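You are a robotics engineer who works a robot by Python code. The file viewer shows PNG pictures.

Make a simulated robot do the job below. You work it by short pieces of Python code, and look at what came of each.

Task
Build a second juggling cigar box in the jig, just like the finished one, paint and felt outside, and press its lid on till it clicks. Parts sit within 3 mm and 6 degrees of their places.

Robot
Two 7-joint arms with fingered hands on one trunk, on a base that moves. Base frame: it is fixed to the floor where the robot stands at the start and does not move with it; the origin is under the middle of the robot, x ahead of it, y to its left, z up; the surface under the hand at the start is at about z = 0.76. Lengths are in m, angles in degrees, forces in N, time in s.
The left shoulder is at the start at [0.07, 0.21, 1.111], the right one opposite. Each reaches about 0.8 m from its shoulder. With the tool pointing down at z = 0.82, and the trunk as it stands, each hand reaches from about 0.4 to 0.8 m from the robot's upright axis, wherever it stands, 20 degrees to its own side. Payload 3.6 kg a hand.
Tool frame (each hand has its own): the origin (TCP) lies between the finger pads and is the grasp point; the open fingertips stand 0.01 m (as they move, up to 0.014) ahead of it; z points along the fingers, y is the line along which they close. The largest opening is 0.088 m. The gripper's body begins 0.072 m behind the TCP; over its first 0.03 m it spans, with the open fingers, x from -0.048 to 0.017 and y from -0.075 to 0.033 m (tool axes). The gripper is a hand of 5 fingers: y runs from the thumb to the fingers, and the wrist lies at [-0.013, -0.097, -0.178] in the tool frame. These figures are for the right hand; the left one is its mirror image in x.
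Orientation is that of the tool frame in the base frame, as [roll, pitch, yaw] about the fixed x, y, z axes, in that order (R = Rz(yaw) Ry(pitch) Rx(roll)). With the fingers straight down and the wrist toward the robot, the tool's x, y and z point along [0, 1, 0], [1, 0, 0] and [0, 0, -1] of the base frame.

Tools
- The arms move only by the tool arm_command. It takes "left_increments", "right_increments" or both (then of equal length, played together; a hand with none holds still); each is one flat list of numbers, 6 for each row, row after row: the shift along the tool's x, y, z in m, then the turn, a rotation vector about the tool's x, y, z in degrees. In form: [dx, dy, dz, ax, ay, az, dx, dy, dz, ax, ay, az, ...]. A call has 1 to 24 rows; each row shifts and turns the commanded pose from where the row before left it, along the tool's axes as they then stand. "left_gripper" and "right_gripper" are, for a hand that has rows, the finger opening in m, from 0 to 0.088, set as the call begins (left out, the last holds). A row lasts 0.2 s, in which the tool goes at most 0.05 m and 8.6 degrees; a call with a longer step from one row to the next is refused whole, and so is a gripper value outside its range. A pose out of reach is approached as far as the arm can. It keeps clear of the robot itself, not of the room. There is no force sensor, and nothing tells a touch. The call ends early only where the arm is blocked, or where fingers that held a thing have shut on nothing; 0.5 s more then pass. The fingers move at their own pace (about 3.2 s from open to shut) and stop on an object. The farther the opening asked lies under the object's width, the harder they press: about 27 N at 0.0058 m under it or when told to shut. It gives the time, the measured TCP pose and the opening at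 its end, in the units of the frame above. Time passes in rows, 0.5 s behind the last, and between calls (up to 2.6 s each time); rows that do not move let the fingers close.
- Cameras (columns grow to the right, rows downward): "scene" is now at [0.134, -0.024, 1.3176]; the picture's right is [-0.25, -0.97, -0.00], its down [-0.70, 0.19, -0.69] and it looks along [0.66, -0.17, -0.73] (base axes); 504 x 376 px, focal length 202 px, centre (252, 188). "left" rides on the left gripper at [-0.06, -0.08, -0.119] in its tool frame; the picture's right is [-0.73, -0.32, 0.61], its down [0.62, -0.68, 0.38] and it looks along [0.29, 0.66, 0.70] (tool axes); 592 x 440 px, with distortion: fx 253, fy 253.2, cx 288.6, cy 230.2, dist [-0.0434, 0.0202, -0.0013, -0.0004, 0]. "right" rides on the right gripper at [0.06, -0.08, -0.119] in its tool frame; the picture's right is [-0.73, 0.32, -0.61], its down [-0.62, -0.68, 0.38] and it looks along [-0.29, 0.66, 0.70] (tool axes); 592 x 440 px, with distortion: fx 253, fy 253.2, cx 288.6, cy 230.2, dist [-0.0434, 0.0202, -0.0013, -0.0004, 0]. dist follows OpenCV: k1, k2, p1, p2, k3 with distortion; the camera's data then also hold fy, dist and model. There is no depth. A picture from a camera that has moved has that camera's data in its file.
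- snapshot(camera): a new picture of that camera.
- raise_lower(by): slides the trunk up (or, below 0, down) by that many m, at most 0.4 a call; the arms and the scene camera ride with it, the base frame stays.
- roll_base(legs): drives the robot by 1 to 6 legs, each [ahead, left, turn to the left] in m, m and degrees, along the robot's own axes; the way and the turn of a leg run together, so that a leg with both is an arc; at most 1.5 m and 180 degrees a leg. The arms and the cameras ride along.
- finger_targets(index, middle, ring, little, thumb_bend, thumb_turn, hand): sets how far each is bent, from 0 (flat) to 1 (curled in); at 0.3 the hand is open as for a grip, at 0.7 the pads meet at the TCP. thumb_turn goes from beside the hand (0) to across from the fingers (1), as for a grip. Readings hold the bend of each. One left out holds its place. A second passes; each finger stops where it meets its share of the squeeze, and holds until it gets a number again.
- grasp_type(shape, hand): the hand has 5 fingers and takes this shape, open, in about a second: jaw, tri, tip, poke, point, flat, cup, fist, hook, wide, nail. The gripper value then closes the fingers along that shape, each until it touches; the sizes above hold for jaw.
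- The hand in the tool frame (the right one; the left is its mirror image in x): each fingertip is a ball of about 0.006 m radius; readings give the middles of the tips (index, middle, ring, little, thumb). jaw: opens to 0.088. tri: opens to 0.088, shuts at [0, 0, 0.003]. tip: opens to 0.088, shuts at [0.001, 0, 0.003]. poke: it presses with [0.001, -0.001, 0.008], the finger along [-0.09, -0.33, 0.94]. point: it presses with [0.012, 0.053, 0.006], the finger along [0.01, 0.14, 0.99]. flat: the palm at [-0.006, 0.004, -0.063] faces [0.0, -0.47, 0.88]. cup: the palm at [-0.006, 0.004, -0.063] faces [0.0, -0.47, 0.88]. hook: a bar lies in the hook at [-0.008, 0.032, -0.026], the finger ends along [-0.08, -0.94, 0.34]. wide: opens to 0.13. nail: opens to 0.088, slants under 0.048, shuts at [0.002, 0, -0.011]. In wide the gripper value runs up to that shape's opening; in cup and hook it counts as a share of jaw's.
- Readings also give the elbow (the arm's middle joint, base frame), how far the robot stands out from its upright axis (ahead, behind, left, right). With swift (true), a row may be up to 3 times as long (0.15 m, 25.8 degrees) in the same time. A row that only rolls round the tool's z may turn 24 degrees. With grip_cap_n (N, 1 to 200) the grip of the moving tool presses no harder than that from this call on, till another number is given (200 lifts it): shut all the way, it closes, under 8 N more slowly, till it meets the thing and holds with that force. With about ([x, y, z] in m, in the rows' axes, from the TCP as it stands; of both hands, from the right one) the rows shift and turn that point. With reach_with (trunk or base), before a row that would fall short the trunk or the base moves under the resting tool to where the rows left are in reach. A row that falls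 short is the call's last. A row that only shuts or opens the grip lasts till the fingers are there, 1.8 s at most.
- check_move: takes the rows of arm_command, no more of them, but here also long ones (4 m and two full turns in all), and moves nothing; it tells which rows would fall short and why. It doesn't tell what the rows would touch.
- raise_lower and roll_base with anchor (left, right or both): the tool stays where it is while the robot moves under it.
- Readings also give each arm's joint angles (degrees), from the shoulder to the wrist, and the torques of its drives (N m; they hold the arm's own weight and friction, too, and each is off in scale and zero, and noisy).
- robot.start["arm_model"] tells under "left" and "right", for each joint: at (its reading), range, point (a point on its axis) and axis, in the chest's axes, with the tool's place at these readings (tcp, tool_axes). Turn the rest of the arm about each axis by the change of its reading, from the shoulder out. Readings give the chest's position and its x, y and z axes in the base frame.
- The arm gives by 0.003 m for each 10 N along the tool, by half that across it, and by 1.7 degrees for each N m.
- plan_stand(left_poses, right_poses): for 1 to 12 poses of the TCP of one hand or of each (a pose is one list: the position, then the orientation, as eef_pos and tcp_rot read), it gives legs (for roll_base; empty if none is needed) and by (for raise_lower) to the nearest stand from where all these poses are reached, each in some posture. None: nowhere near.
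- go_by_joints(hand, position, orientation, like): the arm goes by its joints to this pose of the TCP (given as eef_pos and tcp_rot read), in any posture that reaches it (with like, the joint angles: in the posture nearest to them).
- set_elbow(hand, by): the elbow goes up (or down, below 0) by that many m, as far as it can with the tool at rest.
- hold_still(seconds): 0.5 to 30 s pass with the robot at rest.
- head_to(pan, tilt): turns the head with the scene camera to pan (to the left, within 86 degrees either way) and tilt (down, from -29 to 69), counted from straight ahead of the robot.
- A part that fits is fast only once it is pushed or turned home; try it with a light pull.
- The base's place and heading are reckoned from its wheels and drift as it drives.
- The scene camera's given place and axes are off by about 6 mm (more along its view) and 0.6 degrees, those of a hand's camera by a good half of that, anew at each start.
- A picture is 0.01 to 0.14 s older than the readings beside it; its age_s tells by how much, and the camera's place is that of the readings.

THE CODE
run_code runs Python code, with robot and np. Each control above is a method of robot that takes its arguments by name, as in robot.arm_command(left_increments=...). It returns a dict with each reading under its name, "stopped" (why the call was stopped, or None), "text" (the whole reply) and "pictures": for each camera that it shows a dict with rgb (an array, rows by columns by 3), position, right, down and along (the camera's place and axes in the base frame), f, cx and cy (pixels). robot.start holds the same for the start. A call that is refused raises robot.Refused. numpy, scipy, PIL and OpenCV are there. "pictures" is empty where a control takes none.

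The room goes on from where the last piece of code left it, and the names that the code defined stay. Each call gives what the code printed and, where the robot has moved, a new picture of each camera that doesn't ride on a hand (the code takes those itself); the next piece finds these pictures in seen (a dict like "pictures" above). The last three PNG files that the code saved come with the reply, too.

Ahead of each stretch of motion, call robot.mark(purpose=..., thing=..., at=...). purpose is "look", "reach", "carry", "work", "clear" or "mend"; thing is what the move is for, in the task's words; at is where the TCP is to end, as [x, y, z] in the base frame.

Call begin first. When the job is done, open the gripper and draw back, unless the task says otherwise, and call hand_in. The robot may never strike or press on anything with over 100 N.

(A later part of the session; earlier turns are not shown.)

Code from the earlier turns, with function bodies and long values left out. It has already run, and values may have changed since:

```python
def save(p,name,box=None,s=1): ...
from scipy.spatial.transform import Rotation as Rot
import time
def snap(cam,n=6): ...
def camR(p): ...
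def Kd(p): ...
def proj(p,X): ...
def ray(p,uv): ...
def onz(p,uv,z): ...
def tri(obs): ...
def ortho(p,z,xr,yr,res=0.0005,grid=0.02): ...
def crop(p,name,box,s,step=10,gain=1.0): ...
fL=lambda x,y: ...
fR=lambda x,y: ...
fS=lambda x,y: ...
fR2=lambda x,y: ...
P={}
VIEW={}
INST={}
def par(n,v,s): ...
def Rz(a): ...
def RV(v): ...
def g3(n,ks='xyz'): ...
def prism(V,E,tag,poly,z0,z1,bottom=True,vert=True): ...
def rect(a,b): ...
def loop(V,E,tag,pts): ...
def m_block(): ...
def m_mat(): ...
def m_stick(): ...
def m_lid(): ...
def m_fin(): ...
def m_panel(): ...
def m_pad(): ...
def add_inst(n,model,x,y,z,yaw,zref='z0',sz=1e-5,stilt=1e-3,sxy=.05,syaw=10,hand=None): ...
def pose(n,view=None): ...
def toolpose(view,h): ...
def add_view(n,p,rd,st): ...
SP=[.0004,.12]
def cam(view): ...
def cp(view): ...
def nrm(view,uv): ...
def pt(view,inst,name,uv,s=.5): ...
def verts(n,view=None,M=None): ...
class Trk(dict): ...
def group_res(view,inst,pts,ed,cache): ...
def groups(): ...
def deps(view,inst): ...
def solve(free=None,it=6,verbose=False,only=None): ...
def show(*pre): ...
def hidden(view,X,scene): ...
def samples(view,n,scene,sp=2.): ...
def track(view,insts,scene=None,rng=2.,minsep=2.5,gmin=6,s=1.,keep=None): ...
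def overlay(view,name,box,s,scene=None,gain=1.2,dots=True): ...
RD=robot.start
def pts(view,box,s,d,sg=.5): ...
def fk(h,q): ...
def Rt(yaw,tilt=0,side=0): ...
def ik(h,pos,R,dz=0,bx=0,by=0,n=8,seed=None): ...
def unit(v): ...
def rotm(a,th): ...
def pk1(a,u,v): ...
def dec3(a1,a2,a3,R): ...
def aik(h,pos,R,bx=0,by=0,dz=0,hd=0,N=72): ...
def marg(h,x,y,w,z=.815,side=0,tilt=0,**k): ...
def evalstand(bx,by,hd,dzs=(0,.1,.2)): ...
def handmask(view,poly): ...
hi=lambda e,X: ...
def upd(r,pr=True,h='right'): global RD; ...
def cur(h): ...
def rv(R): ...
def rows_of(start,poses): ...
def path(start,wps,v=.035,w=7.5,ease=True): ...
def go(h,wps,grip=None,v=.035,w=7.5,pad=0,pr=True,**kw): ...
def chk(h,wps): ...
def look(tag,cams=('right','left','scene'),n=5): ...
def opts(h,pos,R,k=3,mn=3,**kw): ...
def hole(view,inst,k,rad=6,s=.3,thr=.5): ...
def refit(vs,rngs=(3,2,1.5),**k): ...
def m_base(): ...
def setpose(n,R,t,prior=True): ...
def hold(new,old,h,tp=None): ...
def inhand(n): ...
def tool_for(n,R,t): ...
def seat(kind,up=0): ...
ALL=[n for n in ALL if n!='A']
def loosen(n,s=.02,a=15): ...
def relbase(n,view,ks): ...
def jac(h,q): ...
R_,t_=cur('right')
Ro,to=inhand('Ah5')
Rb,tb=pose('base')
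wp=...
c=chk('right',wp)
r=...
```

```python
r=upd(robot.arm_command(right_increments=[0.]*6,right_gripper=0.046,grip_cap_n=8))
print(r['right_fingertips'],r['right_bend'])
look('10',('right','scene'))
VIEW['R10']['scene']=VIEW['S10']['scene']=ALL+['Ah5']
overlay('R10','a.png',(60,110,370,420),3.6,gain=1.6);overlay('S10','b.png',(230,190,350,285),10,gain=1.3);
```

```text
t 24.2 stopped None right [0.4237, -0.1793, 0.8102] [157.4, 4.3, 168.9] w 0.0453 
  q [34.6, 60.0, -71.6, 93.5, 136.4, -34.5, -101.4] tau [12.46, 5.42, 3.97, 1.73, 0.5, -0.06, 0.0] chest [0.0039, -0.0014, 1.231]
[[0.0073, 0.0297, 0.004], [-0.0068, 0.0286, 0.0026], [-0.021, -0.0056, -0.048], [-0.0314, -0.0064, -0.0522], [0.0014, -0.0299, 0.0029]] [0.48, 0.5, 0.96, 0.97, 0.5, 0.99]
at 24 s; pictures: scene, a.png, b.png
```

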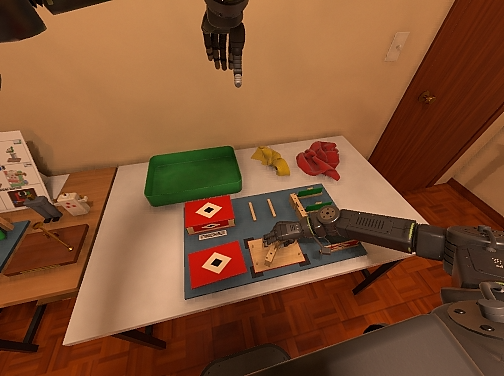

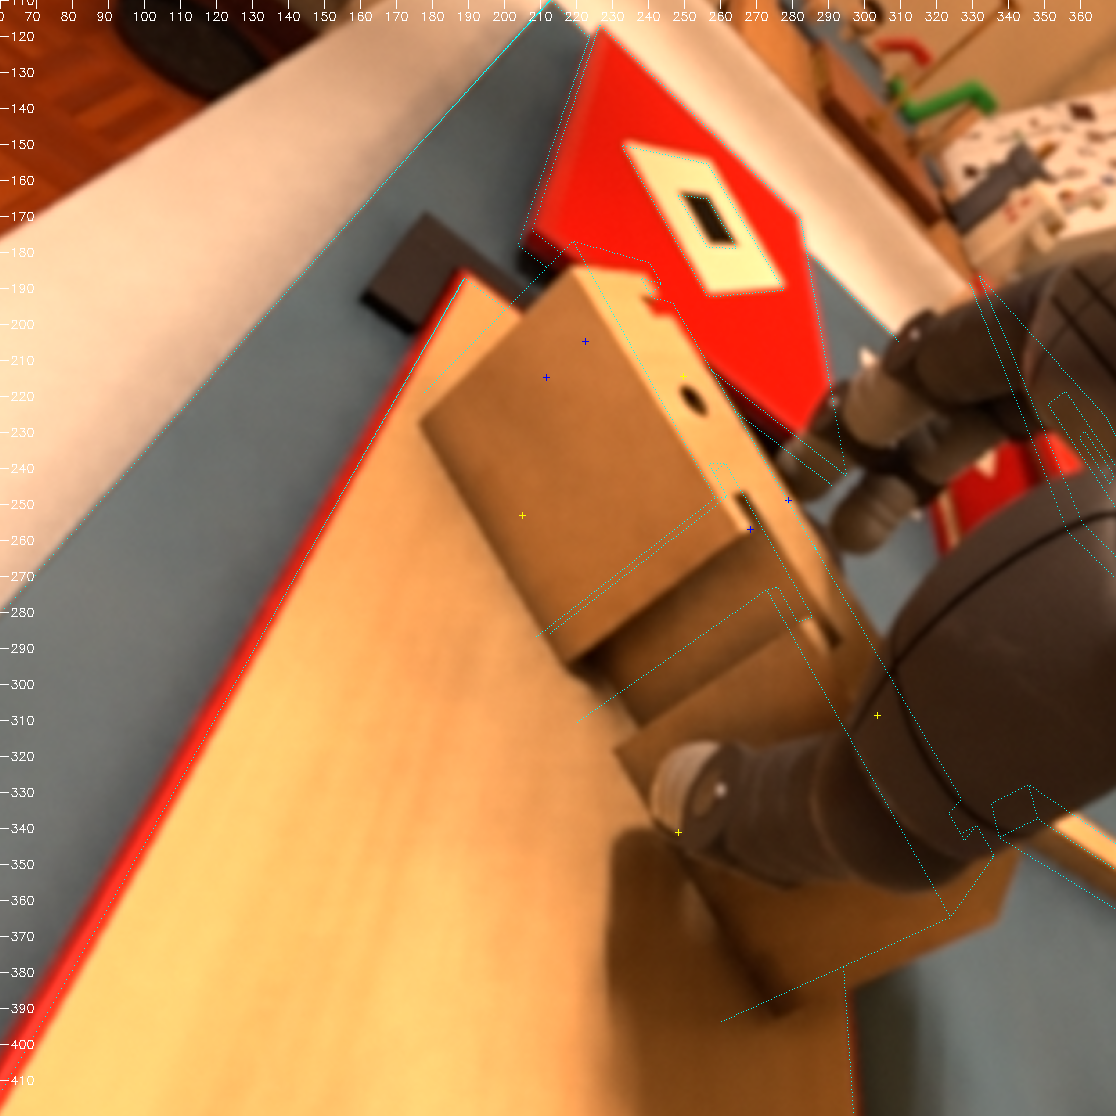

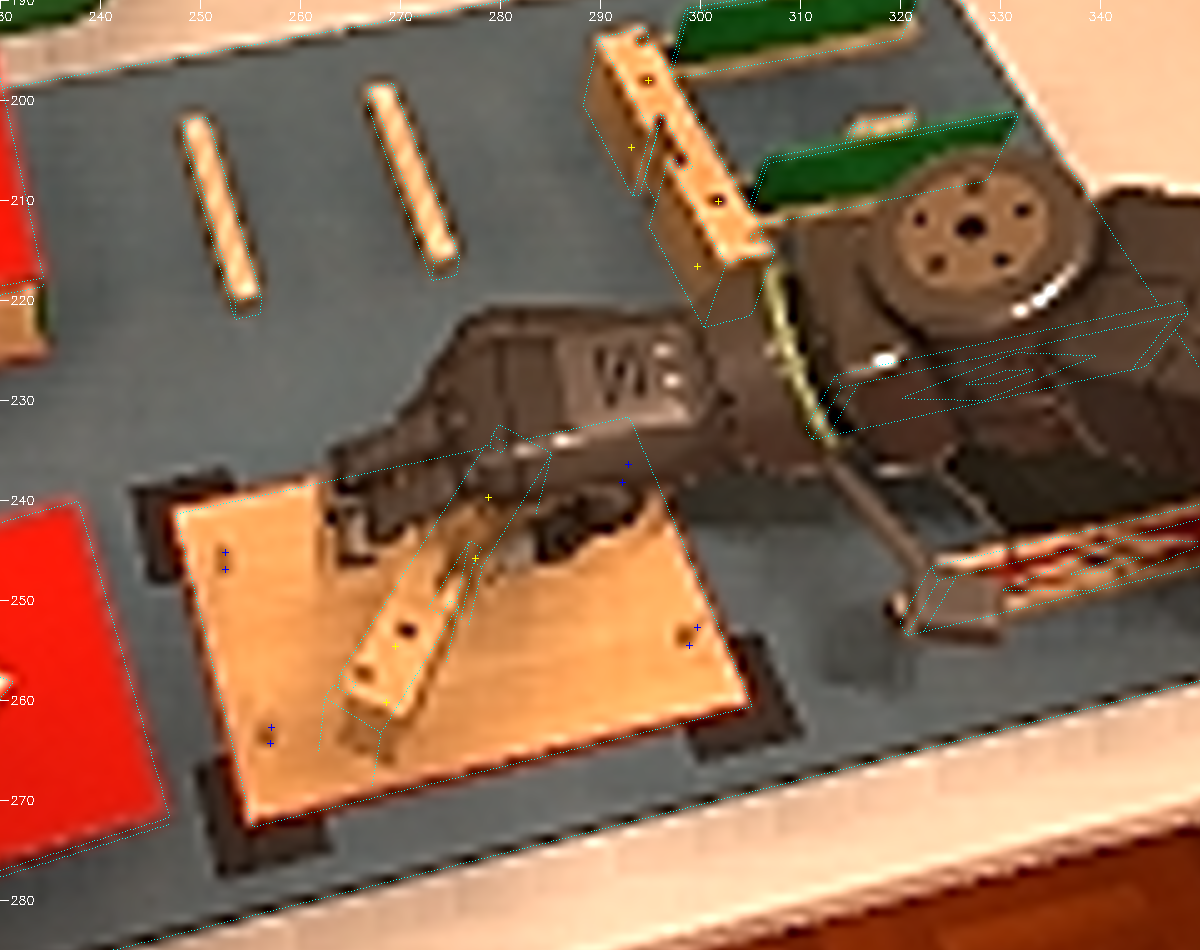

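```python
def drop(new,old,h=None,zref='z0',z=None):
    R,t=pose(old,cur(h) if h else None);add_inst(new,INST[old]['model'],0,0,0,0,zref=zref,sz=.001,stilt=.3,sxy=.02,syaw=10)
    w=np.degrees(np.arctan2(R[1,0],R[0,0]));setpose(new,Rz(w),[t[0],t[1],z if z is not None else t[2]])
drop('A2','Ah5','right',z=pose('base')[1][2])
pts('R10',(60,110),3.6,{'A2':dict(h0=(693,400),t0=(573,264),b0=(418,422),t1=(752,535),b1=(566,666),b8=(614,749))},1)
VIEW['R10']['mask']=VIEW['R3']['mask'];VIEW['R10']['scene']=ALL+['A2'];VIEW['R10']['insts']=['A2','lid','mat']
solve(it=4,free=lambda n:n.startswith('A2.'));refit(['R10']);show('A2','sr10')
R_,t_=pose('A2');gA=t_+R_@[0,.0045,.029];yA=P['A2.w']+90;print(gA,yA)
c=chk('right',[(Rt(yA),gA)]);print(c)
robot.mark(purpose='mend',thing='end block',at=[float(x) for x in gA])
r=go('right',[(Rt(yA),gA)],v=.02,w=7)
look('11',('right',));VIEW['R11']['scene']=ALL+['A2']
overlay('R11','a.png',(60,110,370,420),3.6,gain=1.4);
```

```text
A2 x=415.95(0.44) y=-177.37(0.56) z=6.59(0.32) w=-40.34(0.45) a=0.33(0.24) b=0.08(0.22)
sr10 x=0.20(0.29) y=-0.23(0.37) z=-0.32(0.29) a=0.00(0.07) b=0.02(0.08) c=-0.00(0.05)
[ 0.4188 -0.1741  0.8059] 49.655401623687304
every row is in reach
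right fingertips at the last pose, as now bent (base frame): [[0.432, -0.148, 0.803], [0.442, -0.158, 0.804], [0.431, -0.192, 0.855], [0.438, -0.2, 0.86], [0.398, -0.197, 0.804]]
t 26.2 stopped None right [0.4193, -0.174, 0.8059] [179.8, -0.2, 139.6] w 0.0456 
  q [52.6, 60.5, -93.0, 111.4, 46.0, -28.8, 17.5] tau [12.51, 3.1, 4.12, 1.58, -0.24, 0.28, 0.02] chest [0.0039, -0.0013, 1.231]
at 26 s; pictures: scene, a.png
```

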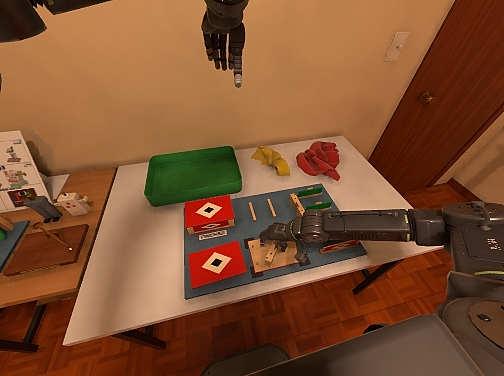

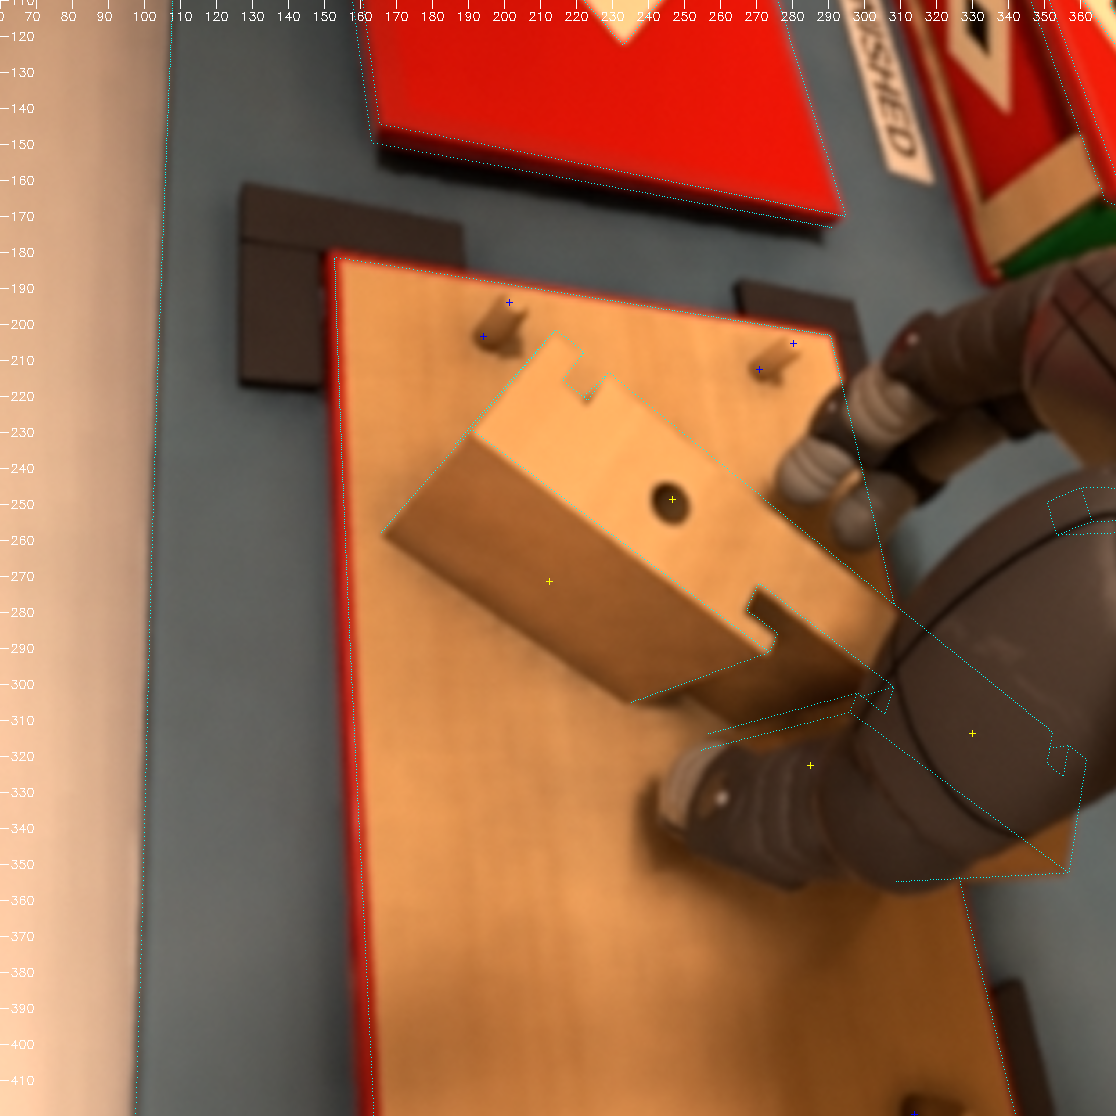

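```python
add_inst('base2',m_base,0,0,0,0,sz=.0003,sxy=.002,syaw=1);setpose('base2',*pose('base'))
ALL=[n if n!='base' else 'base2' for n in ALL];BASE='base2'
def seat(kind,up=0):
    Rb,tb=pose(BASE);w,x,y={'A':(0,0,-P['py']),'B':(180,0,P['py'])}[kind]
    return Rb@Rz(w),tb+Rb@[x,y,up]
def relbase(n,view,ks):
    Rb,tb=pose(BASE);W=verts(n,view)
    for k in ks:print(k,(Rb.T@(W[k]-tb)*1000).round(1),end='; ')
    print()
for v in('R8','R10','R11'):
    VIEW[v]['scene']=[n if n!='base' else 'base2' for n in VIEW[v]['scene']];VIEW[v].pop('insts',None)
VIEW['R11']['mask']=VIEW['R3']['mask'];hole('R11','A2','h0',10);refit(['R8','R10','R11']);show('A2','base2')
r=upd(robot.arm_command(right_increments=[0.]*6,right_gripper=0.0,grip_cap_n=8))
print(r['right_fingertips'],r['right_bend'])
look('12',('right',));VIEW['R12']['scene']=ALL+['A2']
overlay('R12','a.png',(110,160,370,420),4,gain=1.4);
```

```text
A2 x=415.90(0.39) y=-177.45(0.37) z=6.76(0.23) w=-40.26(0.21) a=0.28(0.21) b=0.08(0.16)
base2 x=416.44(0.36) y=-184.71(0.36) z=7.09(0.18) w=-1.15(0.10) a=0.00(0.00) b=0.00(0.00)
t 28.7 stopped None right [0.4196, -0.1736, 0.8064] [179.8, -0.1, 139.6] w 0.0048 
  q [52.6, 60.4, -93.0, 111.4, 46.0, -28.9, 17.5] tau [13.2, 3.84, 3.82, 1.73, -0.1, 0.3, -0.01] chest [0.0039, -0.0012, 1.231]
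[[0.0073, 0.0075, 0.004], [-0.0074, 0.0067, 0.0036], [-0.0211, -0.0067, -0.0513], [-0.03, -0.0058, -0.0559], [-0.0003, -0.0133, 0.0034]] [0.67, 0.69, 0.99, 0.99, 0.64, 1.0]
at 29 s; pictures: scene, a.png
```

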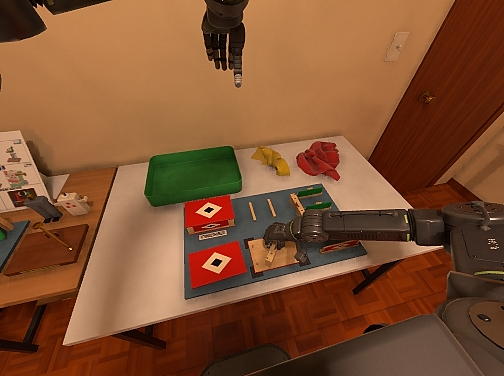

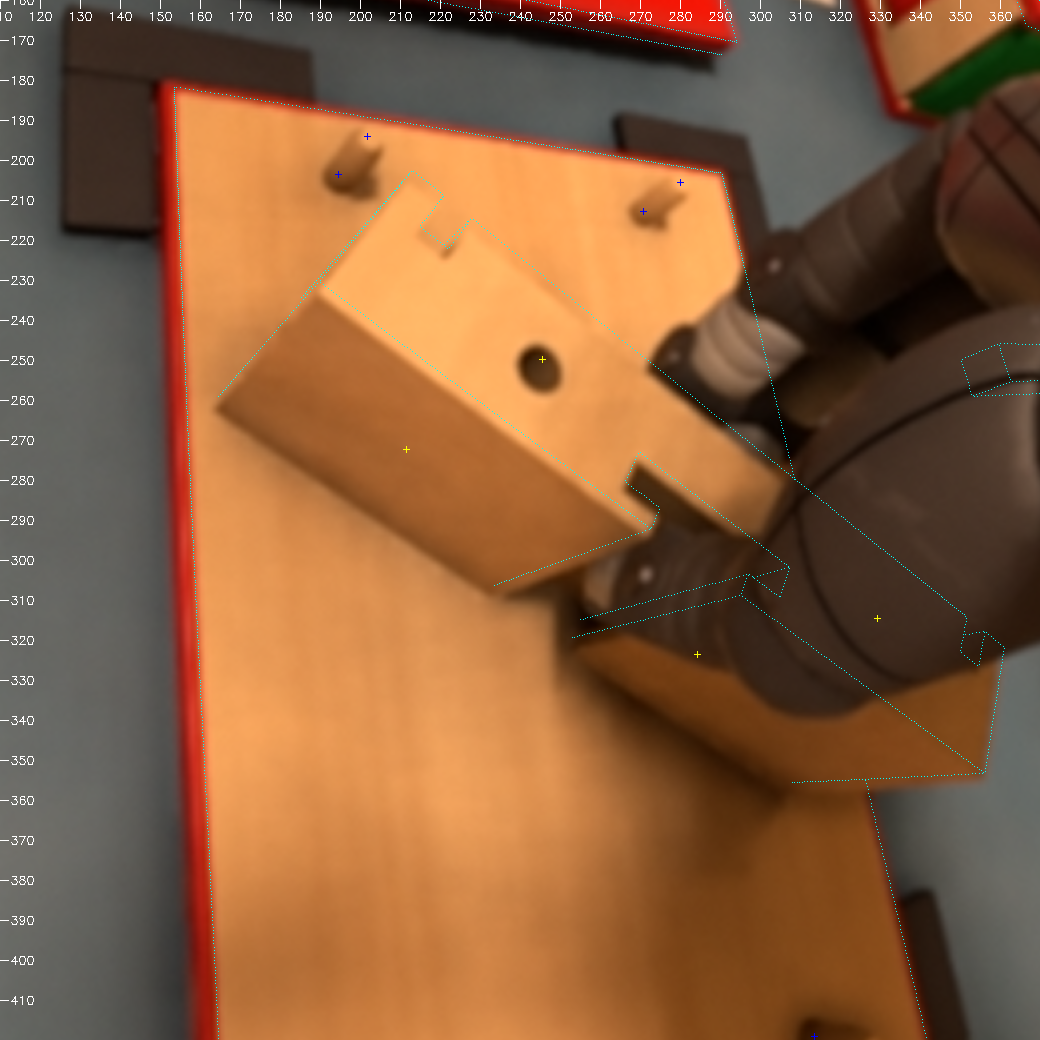

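```python
hold('Ah6','A2','right')
HM_12=[(592,230),(540,236),(440,195),(380,174),(340,180),(296,212),(266,250),(306,280),(296,292),(274,284),(270,293),(250,303),(250,320),(288,332),(310,344),(360,330),(388,322),(455,420),(460,440),(592,440)]
handmask('R12',HM_12);VIEW['R12']['scene']=ALL+['Ah6'];hole('R12','Ah6','h0',10);refit(['R12'],(4,2,1.5));print(inhand('Ah6'))
R_,t_=cur('right');Rg,tg=tool_for('Ah6',*seat('A',.024))
wp=[(R_,t_+[0,0,.02]),(R_@RV([0,0,-8]),t_+[0,-.015,.03]),(Rg,tg)]
robot.mark(purpose='carry',thing='end block',at=[float(x) for x in tg-[0,0,.024]])
r=go('right',wp,v=.02,w=7)
print(r['right_fingertips'],r['right_bend'])
look('13',('right','scene'));VIEW['R13']['scene']=ALL+['Ah6']
overlay('R13','a.png',(110,120,370,420),4,gain=1.4);
```

```text
(array([[-1.    ,  0.0041,  0.0016],
       [ 0.0042,  0.9997,  0.0248],
       [-0.0015,  0.0248, -0.9997]]), array([-0.0003, -0.0075,  0.0303]))
t 30.9 stopped None right [0.4144, -0.252, 0.8334] [178.9, -0.2, 178.6] w 0.0049 
  q [60.7, 66.1, -93.5, 97.5, 116.1, -45.5, -79.2] tau [13.3, 4.02, 4.21, 1.2, 0.38, 0.09, 0.0] chest [0.004, -0.0015, 1.231]
[[0.0081, 0.0064, 0.0032], [-0.0066, 0.0078, 0.0033], [-0.0218, -0.0049, -0.054], [-0.031, -0.0055, -0.0597], [0.0006, -0.0144, 0.0038]] [0.69, 0.69, 1.0, 1.0, 0.64, 1.0]
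at 31 s; pictures: scene, a.png
```

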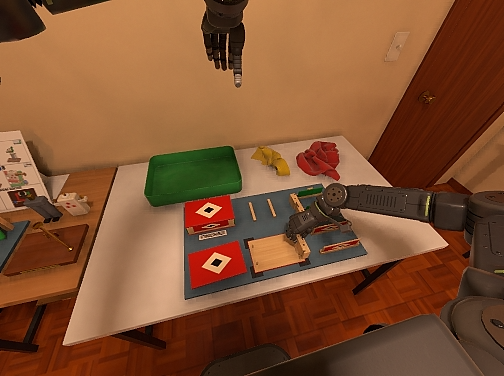

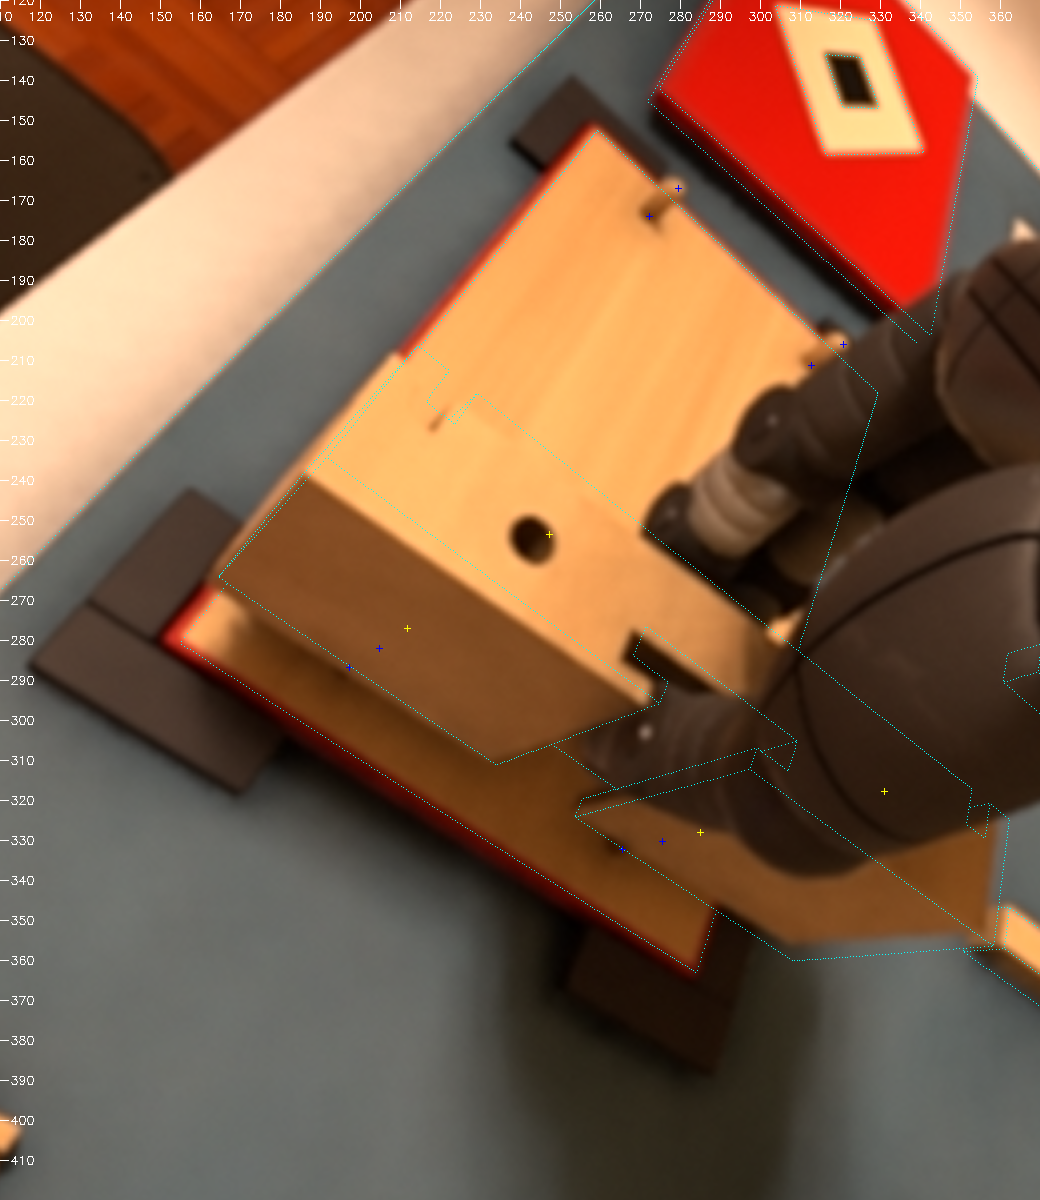

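```python
def align(n,view,R,t):
    h=INST[n]['hand'][0];Rc,tc=toolpose(view,h);Rm,tm=VIEW[view]['tool'][h];Rg,tg=tool_for(n,R,t)
    return Rm@Rc.T@Rg,tg-tc+tm
hold('Ah7','Ah6','right');handmask('R13',HM_12);VIEW['R13']['scene']=VIEW['S13']['scene']=ALL+['Ah7'];hole('R13','Ah7','h0',11)
pts('R13',(110,120),4,{'Ah7':dict(t0=(307,474),b9=(790,947),t9=(990,935))},1)
solve(it=3,free=lambda n:n.startswith('Ah7.'))
refit(['R13'],(3,2,1.5));show('Ah7','base2','sr13','right')
relbase('Ah7','R13',['hb0','hb1','h0','h1'])
overlay('R13','a.png',(110,120,370,420),4,gain=1.4);overlay('S13','b.png',(230,190,350,285),10,gain=1.3);
```

```text
Ah7 x=413.09(0.49) y=-258.34(0.36) z=801.88(0.97) w=0.89(0.18) a=1.14(0.20) b=-0.01(0.33)
base2 x=416.29(0.32) y=-184.64(0.31) z=7.19(0.16) w=-1.16(0.09) a=0.00(0.00) b=0.00(0.00)
sr13 x=-0.01(0.23) y=-0.50(0.24) z=0.50(0.23) a=0.06(0.06) b=-0.03(0.06) c=-0.03(0.04)
right x=0.87(0.61) y=-2.66(0.41) z=4.00(0.60) a=-0.22(0.07) b=0.17(0.05) c=-0.26(0.07)
hb0 [-32.7 -75.4  25.3]; hb1 [ 29.4 -73.2  25.4]; h0 [-32.7 -76.3  68.9]; h1 [ 29.4 -74.1  68.9];
at 31 s; pictures: a.png, b.png
```

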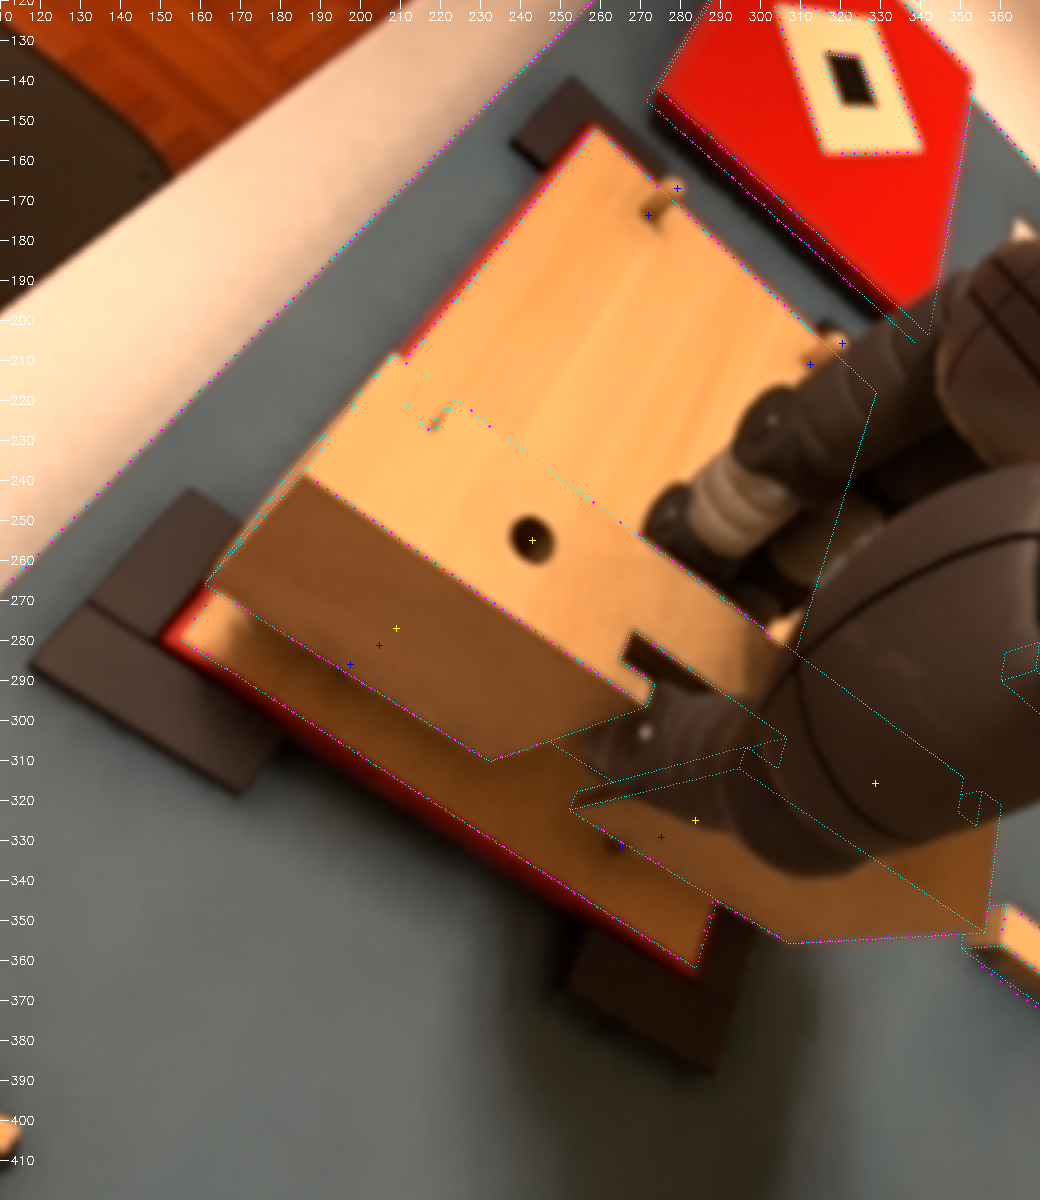

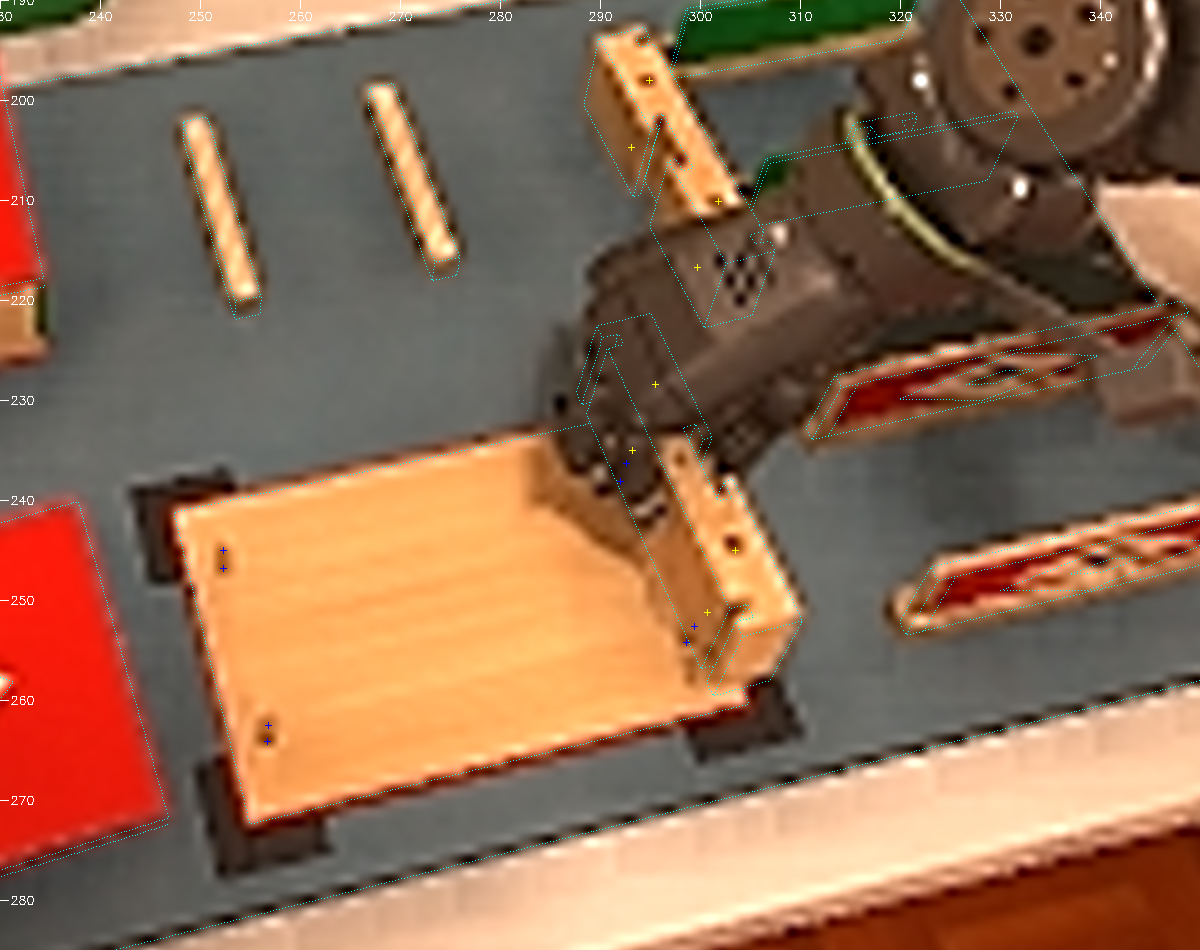

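```python
r=go('right',[align('Ah7','R13',*seat('A',.016)),align('Ah7','R13',*seat('A',.002))],v=.005,w=2)
print(r['right_fingertips'],r['right_bend'])
look('14',('right','scene'));VIEW['R14']['scene']=ALL+['Ah7']
overlay('R14','a.png',(110,120,370,420),4,gain=1.4);
```

```text
t 32.5 stopped None right [0.4163, -0.2517, 0.8103] [179.8, -0.1, 176.8] w 0.0049 
  q [60.1, 63.7, -96.3, 94.8, 115.8, -41.7, -79.1] tau [13.76, 3.28, 4.32, 0.77, 0.41, 0.15, -0.03] chest [0.004, -0.0016, 1.2312]
[[0.0081, 0.0064, 0.0032], [-0.0066, 0.0078, 0.0033], [-0.0218, -0.0049, -0.054], [-0.031, -0.0055, -0.0597], [0.0006, -0.0144, 0.0038]] [0.68, 0.69, 1.0, 1.0, 0.64, 1.0]
at 32 s; pictures: scene, a.png
```

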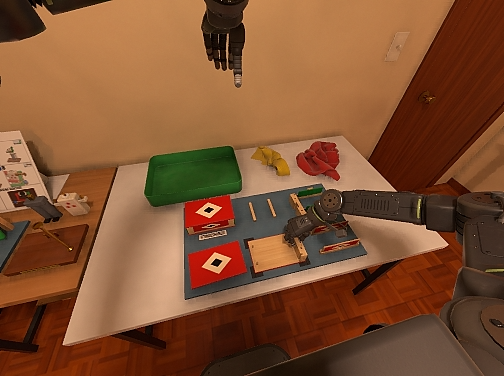

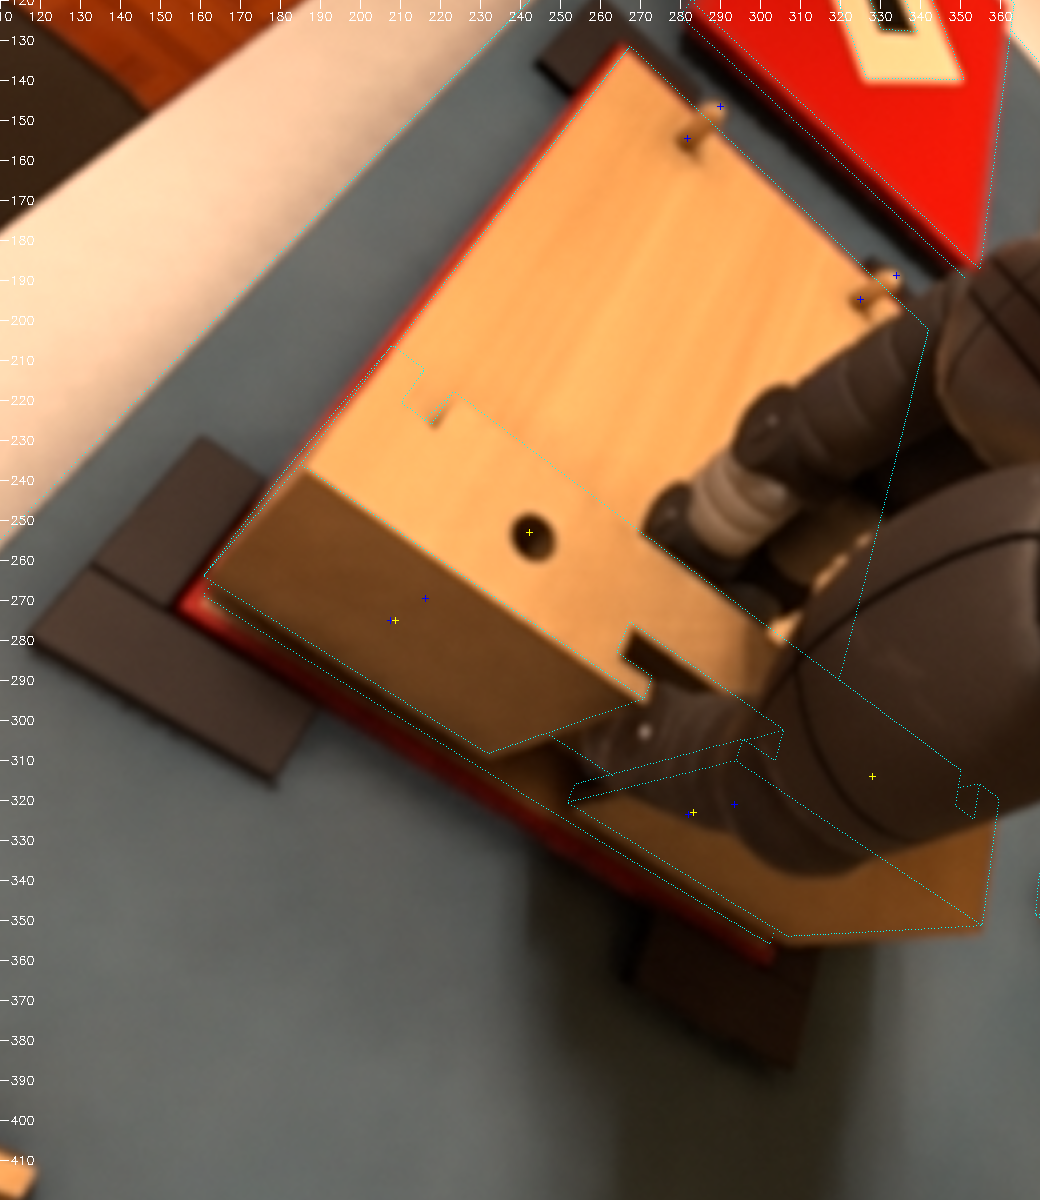

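```python
D=[]
for n,v in VIEW.items():
    if v['cam']=='right':
        R,t=v['tool']['right'];D.append(np.r_[R.T@(v['position']-t)*1000,rv(R.T@v['R'])])
D=np.array(D);print(D.mean(0),D.std(0));print((D-D.mean(0)).round(2))
robot.mark(purpose='work',thing='end block',at=[.4163,-.2517,.808])
r=upd(robot.arm_command(right_increments=[0,0,.0025,0,0,0,0,0,.002,0,0,0]))
print(r['right_fingertips'],r['right_bend'])
look('15',('right',));VIEW['R15']['scene']=ALL+['Ah7']
overlay('R15','a.png',(110,120,370,420),4,gain=1.4);
```

```text
[  59.9712  -79.5299 -119.3862  -39.2982   45.661   136.122 ] [0.6087 0.6366 0.8537 0.1241 0.1001 0.0906]
[[-0.81  0.12  0.02  0.11  0.03 -0.17]
 [ 1.5   0.12  1.13  0.07  0.08 -0.1 ]
 [ 0.1  -0.24 -0.25 -0.08 -0.04 -0.  ]
 [-0.28  0.24  0.09  0.1   0.03  0.04]
 [-0.28  0.24  0.09  0.09  0.04  0.05]
 [ 0.07  1.15  1.2  -0.24  0.08 -0.1 ]
 [ 1.1  -1.75  0.95 -0.29 -0.15  0.04]
 [-0.04  0.34 -1.08  0.17  0.15 -0.07]
 [-0.28 -0.83  0.65  0.02  0.    0.03]
 [-0.09  0.49 -1.51  0.05 -0.03  0.17]
 [ 0.17  0.56 -1.48 -0.06 -0.07  0.15]
 [-0.48 -0.   -0.49 -0.03 -0.1   0.  ]
 [-0.77  0.06 -0.49  0.07 -0.07  0.04]
 [ 0.45 -0.2   0.74 -0.04  0.2  -0.09]
 [-0.35 -0.3   0.41  0.05 -0.17  0.  ]]
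t 33.1 stopped None right [0.4159, -0.2513, 0.8068] [179.8, 0.0, 176.8] w 0.0051 
  q [59.6, 63.5, -96.2, 94.4, 115.8, -41.3, -79.5] tau [12.06, 3.06, 3.67, 0.71, 0.1, 0.08, -0.03] chest [0.0039, -0.0015, 1.2312]
[[0.0081, 0.0064, 0.0032], [-0.0066, 0.0078, 0.0033], [-0.0218, -0.0049, -0.054], [-0.031, -0.0055, -0.0597], [0.0006, -0.0144, 0.0038]] [0.69, 0.69, 1.0, 1.0, 0.64, 1.0]
at 33 s; pictures: scene, a.png
```

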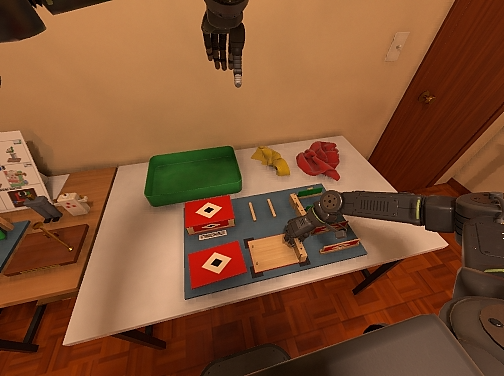

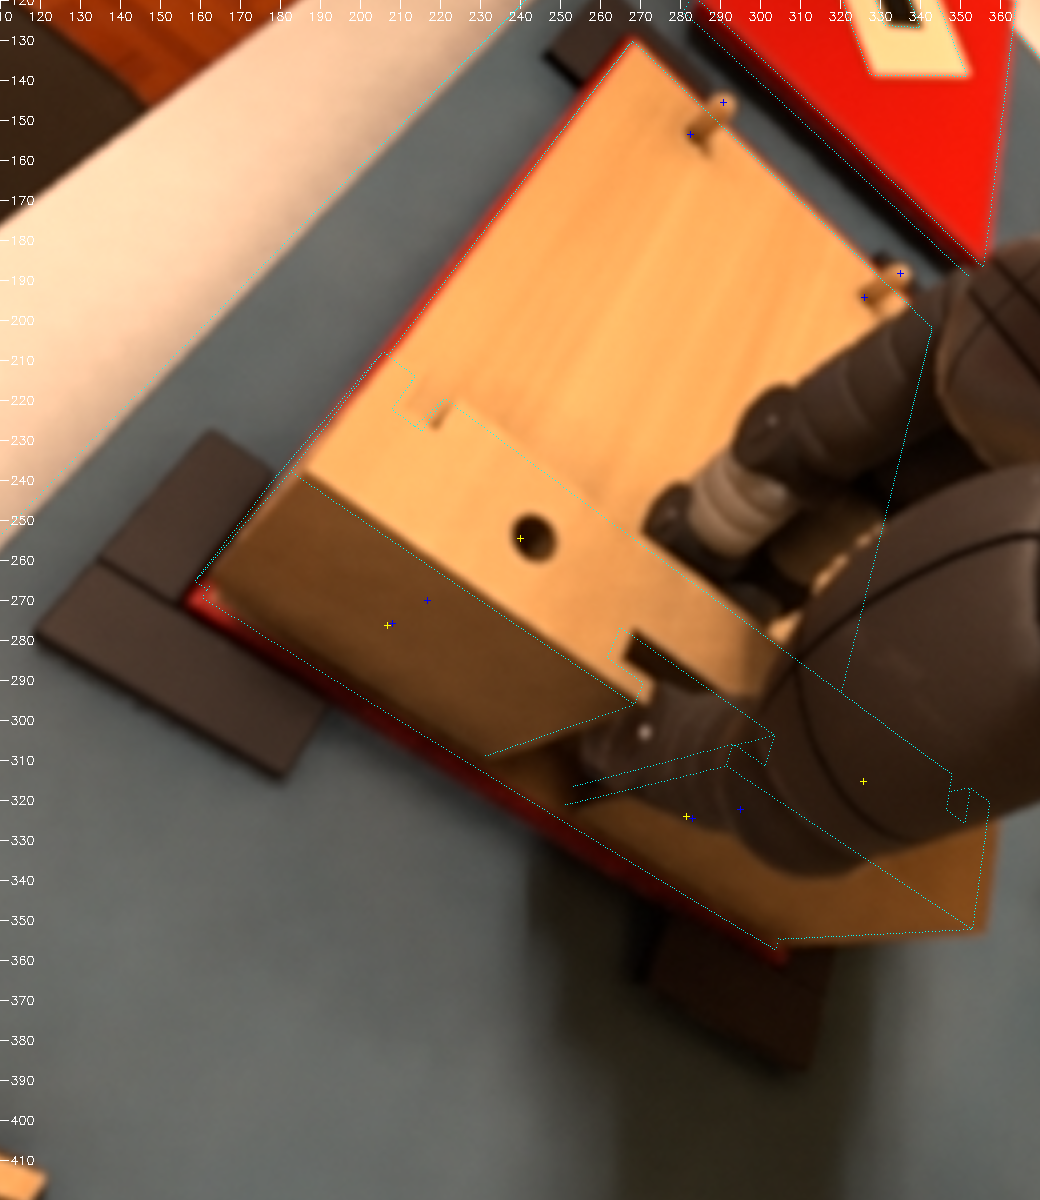

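```python
def orth(M):
    U,_,V=np.linalg.svd(M);return U@V
MNT={'right':(RV(D.mean(0)[3:]),np.array([.06,-.0797,-.1192]))}
Fx=np.diag([-1,1,1.]);MNT['left']=(Fx@MNT['right'][0]@Fx,Fx@MNT['right'][1])
print(rv(MNT['left'][0].T@VIEW['L0']['tool']['left'][0].T@VIEW['L0']['R']))
def fixview(n):
    v=VIEW[n];c=v['cam']
    if c=='scene' or v.get('fixed'):return
    Rm,tm=MNT[c];R1,t1=v['tool'][c];R2=v['R']@Rm.T;R=orth(R1+R2);t=(t1+v['position']-R@tm)/2
    v['read']={c:(R1,t1)};v['tool'][c]=(R,t);v['R']=R@Rm;v['position']=t+R@tm;v['right'],v['down'],v['along']=v['R'].T;v['fixed']=True
for n in VIEW:fixview(n)
_look=look
def look(tag,cams=('right','left','scene'),n=5):
    _look(tag,cams,n)
    for c in cams:fixview(c[0].upper()+tag)
    for c in cams:
        for h in cams:
            if h!='scene':VIEW[c[0].upper()+tag]['tool'][h]=VIEW[h[0].upper()+tag]['tool'][h]
def align(n,view,R,t):
    h=INST[n]['hand'][0];return toread(view,h,*tool_for(n,R,t))
def toread(view,h,Rg,tg):
    Rc,tc=toolpose(view,h);Rm,tm=cur(h);return Rm@Rc.T@Rg,tg-tc+tm
SP[:]=[.00035,.07]
for v in('R14','R15'):handmask(v,HM_12);hole(v,'Ah7','h0',11)
t0=time.time();solve(it=3);refit(['R13','R14','R15'],(2,1.5));print(time.time()-t0)
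for v in('R14','R15'):relbase('Ah7',v,['hb0','hb1','h0','h1'])
show('','right','B')
overlay('R15','a.png',(110,120,370,420),4,gain=1.8);
```

```text
[-0.058  -0.021  -0.0763]
10.166633605957031
hb0 [-30.9 -73.8   2.6]; hb1 [ 31.3 -73.8   2.4]; h0 [-30.7 -73.9  46.3]; h1 [ 31.5 -73.9  46. ]; 
hb0 [-31.4 -73.8  -0.9]; hb1 [ 30.9 -73.8  -1. ]; h0 [-31.3 -73.8  42.8]; h1 [ 31.  -73.8  42.6]; 
 z0=770.01(0.85) kL=115.43(0.17) kW=20.22(0.05) kH=43.65(0.12) nw=15.79(0.11) tw=27.72(0.17) lt=3.22(0.10) td=7.89(0.05) gs=50.66(0.12) gw=4.47(0.18) gd=5.93(0.12) hs=31.12(0.08) hy=-0.06(0.06) bW=111.94(0.14) bL=171.93(0.21) bT=5.00(2.00) py=73.83(0.15) ph=13.17(0.29) mW=349.83(0.37) mL=619.25(0.68) sL=90.12(0.32) sW=10.31(0.09) sH=12.75(0.14) lW=115.12(0.17) lL=174.46(0.30) lT=5.65(0.06) D1=38.28(0.16) D2=50.34(0.23) d1=14.08(0.43) d2=18.73(0.57) pL=138.48(0.59) pT=4.99(0.10) pH=41.38(0.98) E1=40.81(2.38) E2=18.34(2.70) e1=14.00(5.00) e2=5.00(3.00) rL=126.45(0.61) fL=106.69(0.60) fT=2.58(0.21) fH=42.61(0.89) fn=12.58(1.26) ft=26.11(1.10) fl=5.07(0.79) fd=7.99(0.55) fh=43.13(0.87) px=31.29(0.10)
right x=1.49(0.57) y=-3.00(0.39) z=3.97(0.59) a=-0.20(0.06) b=0.17(0.05) c=-0.25(0.07)
B x=561.21(0.31) y=-326.10(0.35) z=0.00(0.00) w=182.15(0.13) a=0.00(0.00) b=0.00(0.00)
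at 33 s; pictures: a.png
```

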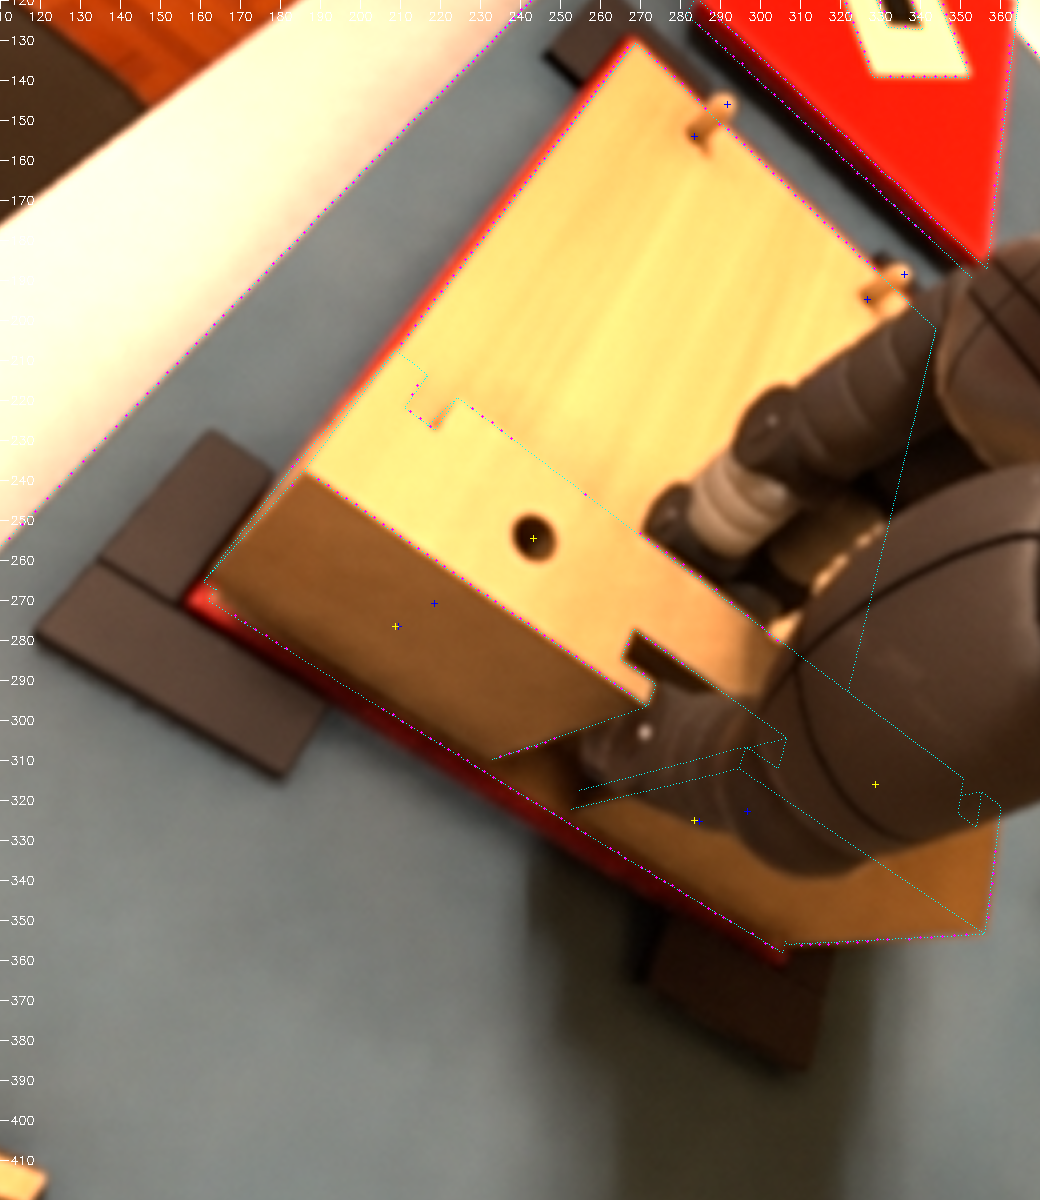

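```python
show('F1','F2','P1','P2','fin','lid')
for s in(0,-8,-12,-16,-20):print(s,marg('right',.585,-.325,92,z=.80,dz=.121,side=s),marg('right',.442,-.111,89,z=.805,dz=.121,side=s))
R_,t_=pose('B');gB=t_+R_@[-.024,0,.029];yB=P['B.w']-90;print(gB,yB)
Rc,tc=cur('right')
wp=[(Rc,tc+[0,0,.035]),(Rt(yB-2,0,-4),tc+[.04,-.018,.055]),(Rt(yB,0,-14),gB+[0,0,.045])]
print(chk('right',wp+[(Rt(yB,0,-14),gB),(Rt(yB,0,-14),gB+[0,0,.06]),(Rt(89,0,-14),[.442,-.111,.86]),(Rt(89,0,-14),[.442,-.111,.805])]))
```

```text
F1 x=544.12(0.72) y=-407.27(0.56) z=0.18(0.80) w=-91.28(0.55) a=-0.00(0.49) b=0.13(0.45)
F2 x=623.54(0.81) y=-409.08(0.64) z=0.05(0.81) w=-92.21(0.71) a=-0.06(0.49) b=-0.23(0.44)
P1 x=371.12(0.87) y=-404.53(0.49) z=0.00(0.82) w=-91.29(0.19) a=-0.53(1.22) b=-0.28(0.69)
P2 x=449.13(0.71) y=-406.10(0.46) z=0.45(0.80) w=-91.00(0.32) a=3.67(0.94) b=0.30(0.66)
fin x=610.14(0.61) y=15.79(0.53) z=55.81(0.15) w=-1.12(0.12) a=0.00(0.00) b=0.00(0.00)
lid x=422.06(0.54) y=17.55(0.45) z=13.74(0.15) w=2.58(0.11) a=0.00(0.00) b=0.00(0.00)
0 (-99, None) (np.float64(43.79847839082214), array([ 63.,  44., -99.,  92., 102., -37., -57.]))
-8 (-99, None) (np.float64(45.694741020570746), array([  63.,   47., -101.,   98.,   89.,  -30.,  -50.]))
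-12 (np.float64(18.694100455815146), array([  71.,   32., -127.,   27.,   -7.,   62.,   49.])) (np.float64(43.133022729902564), array([  62.,   48., -101.,  101.,   81.,  -27.,  -45.]))
-16 (np.float64(25.57914132195748), array([  71.,   37., -120.,   37.,  -14.,   55.,   48.])) (np.float64(40.83296843497283), array([  61.,   49., -101.,  103.,   71.,  -24.,  -39.]))
-20 (np.float64(30.75457974743432), array([  71.,   41., -116.,   43.,  -16.,   50.,   45.])) (np.float64(38.80289455704411), array([  60.,   50., -101.,  105.,   60.,  -23.,  -32.]))
[ 0.5852 -0.3252  0.799 ] 92.15173337383851
every row is in reach
right fingertips at the last pose, as now bent (base frame): [[0.436, -0.105, 0.796], [0.45, -0.104, 0.801], [0.45, -0.115, 0.861], [0.458, -0.116, 0.867], [0.443, -0.125, 0.799]]
at 33 s; pictures: scene
```

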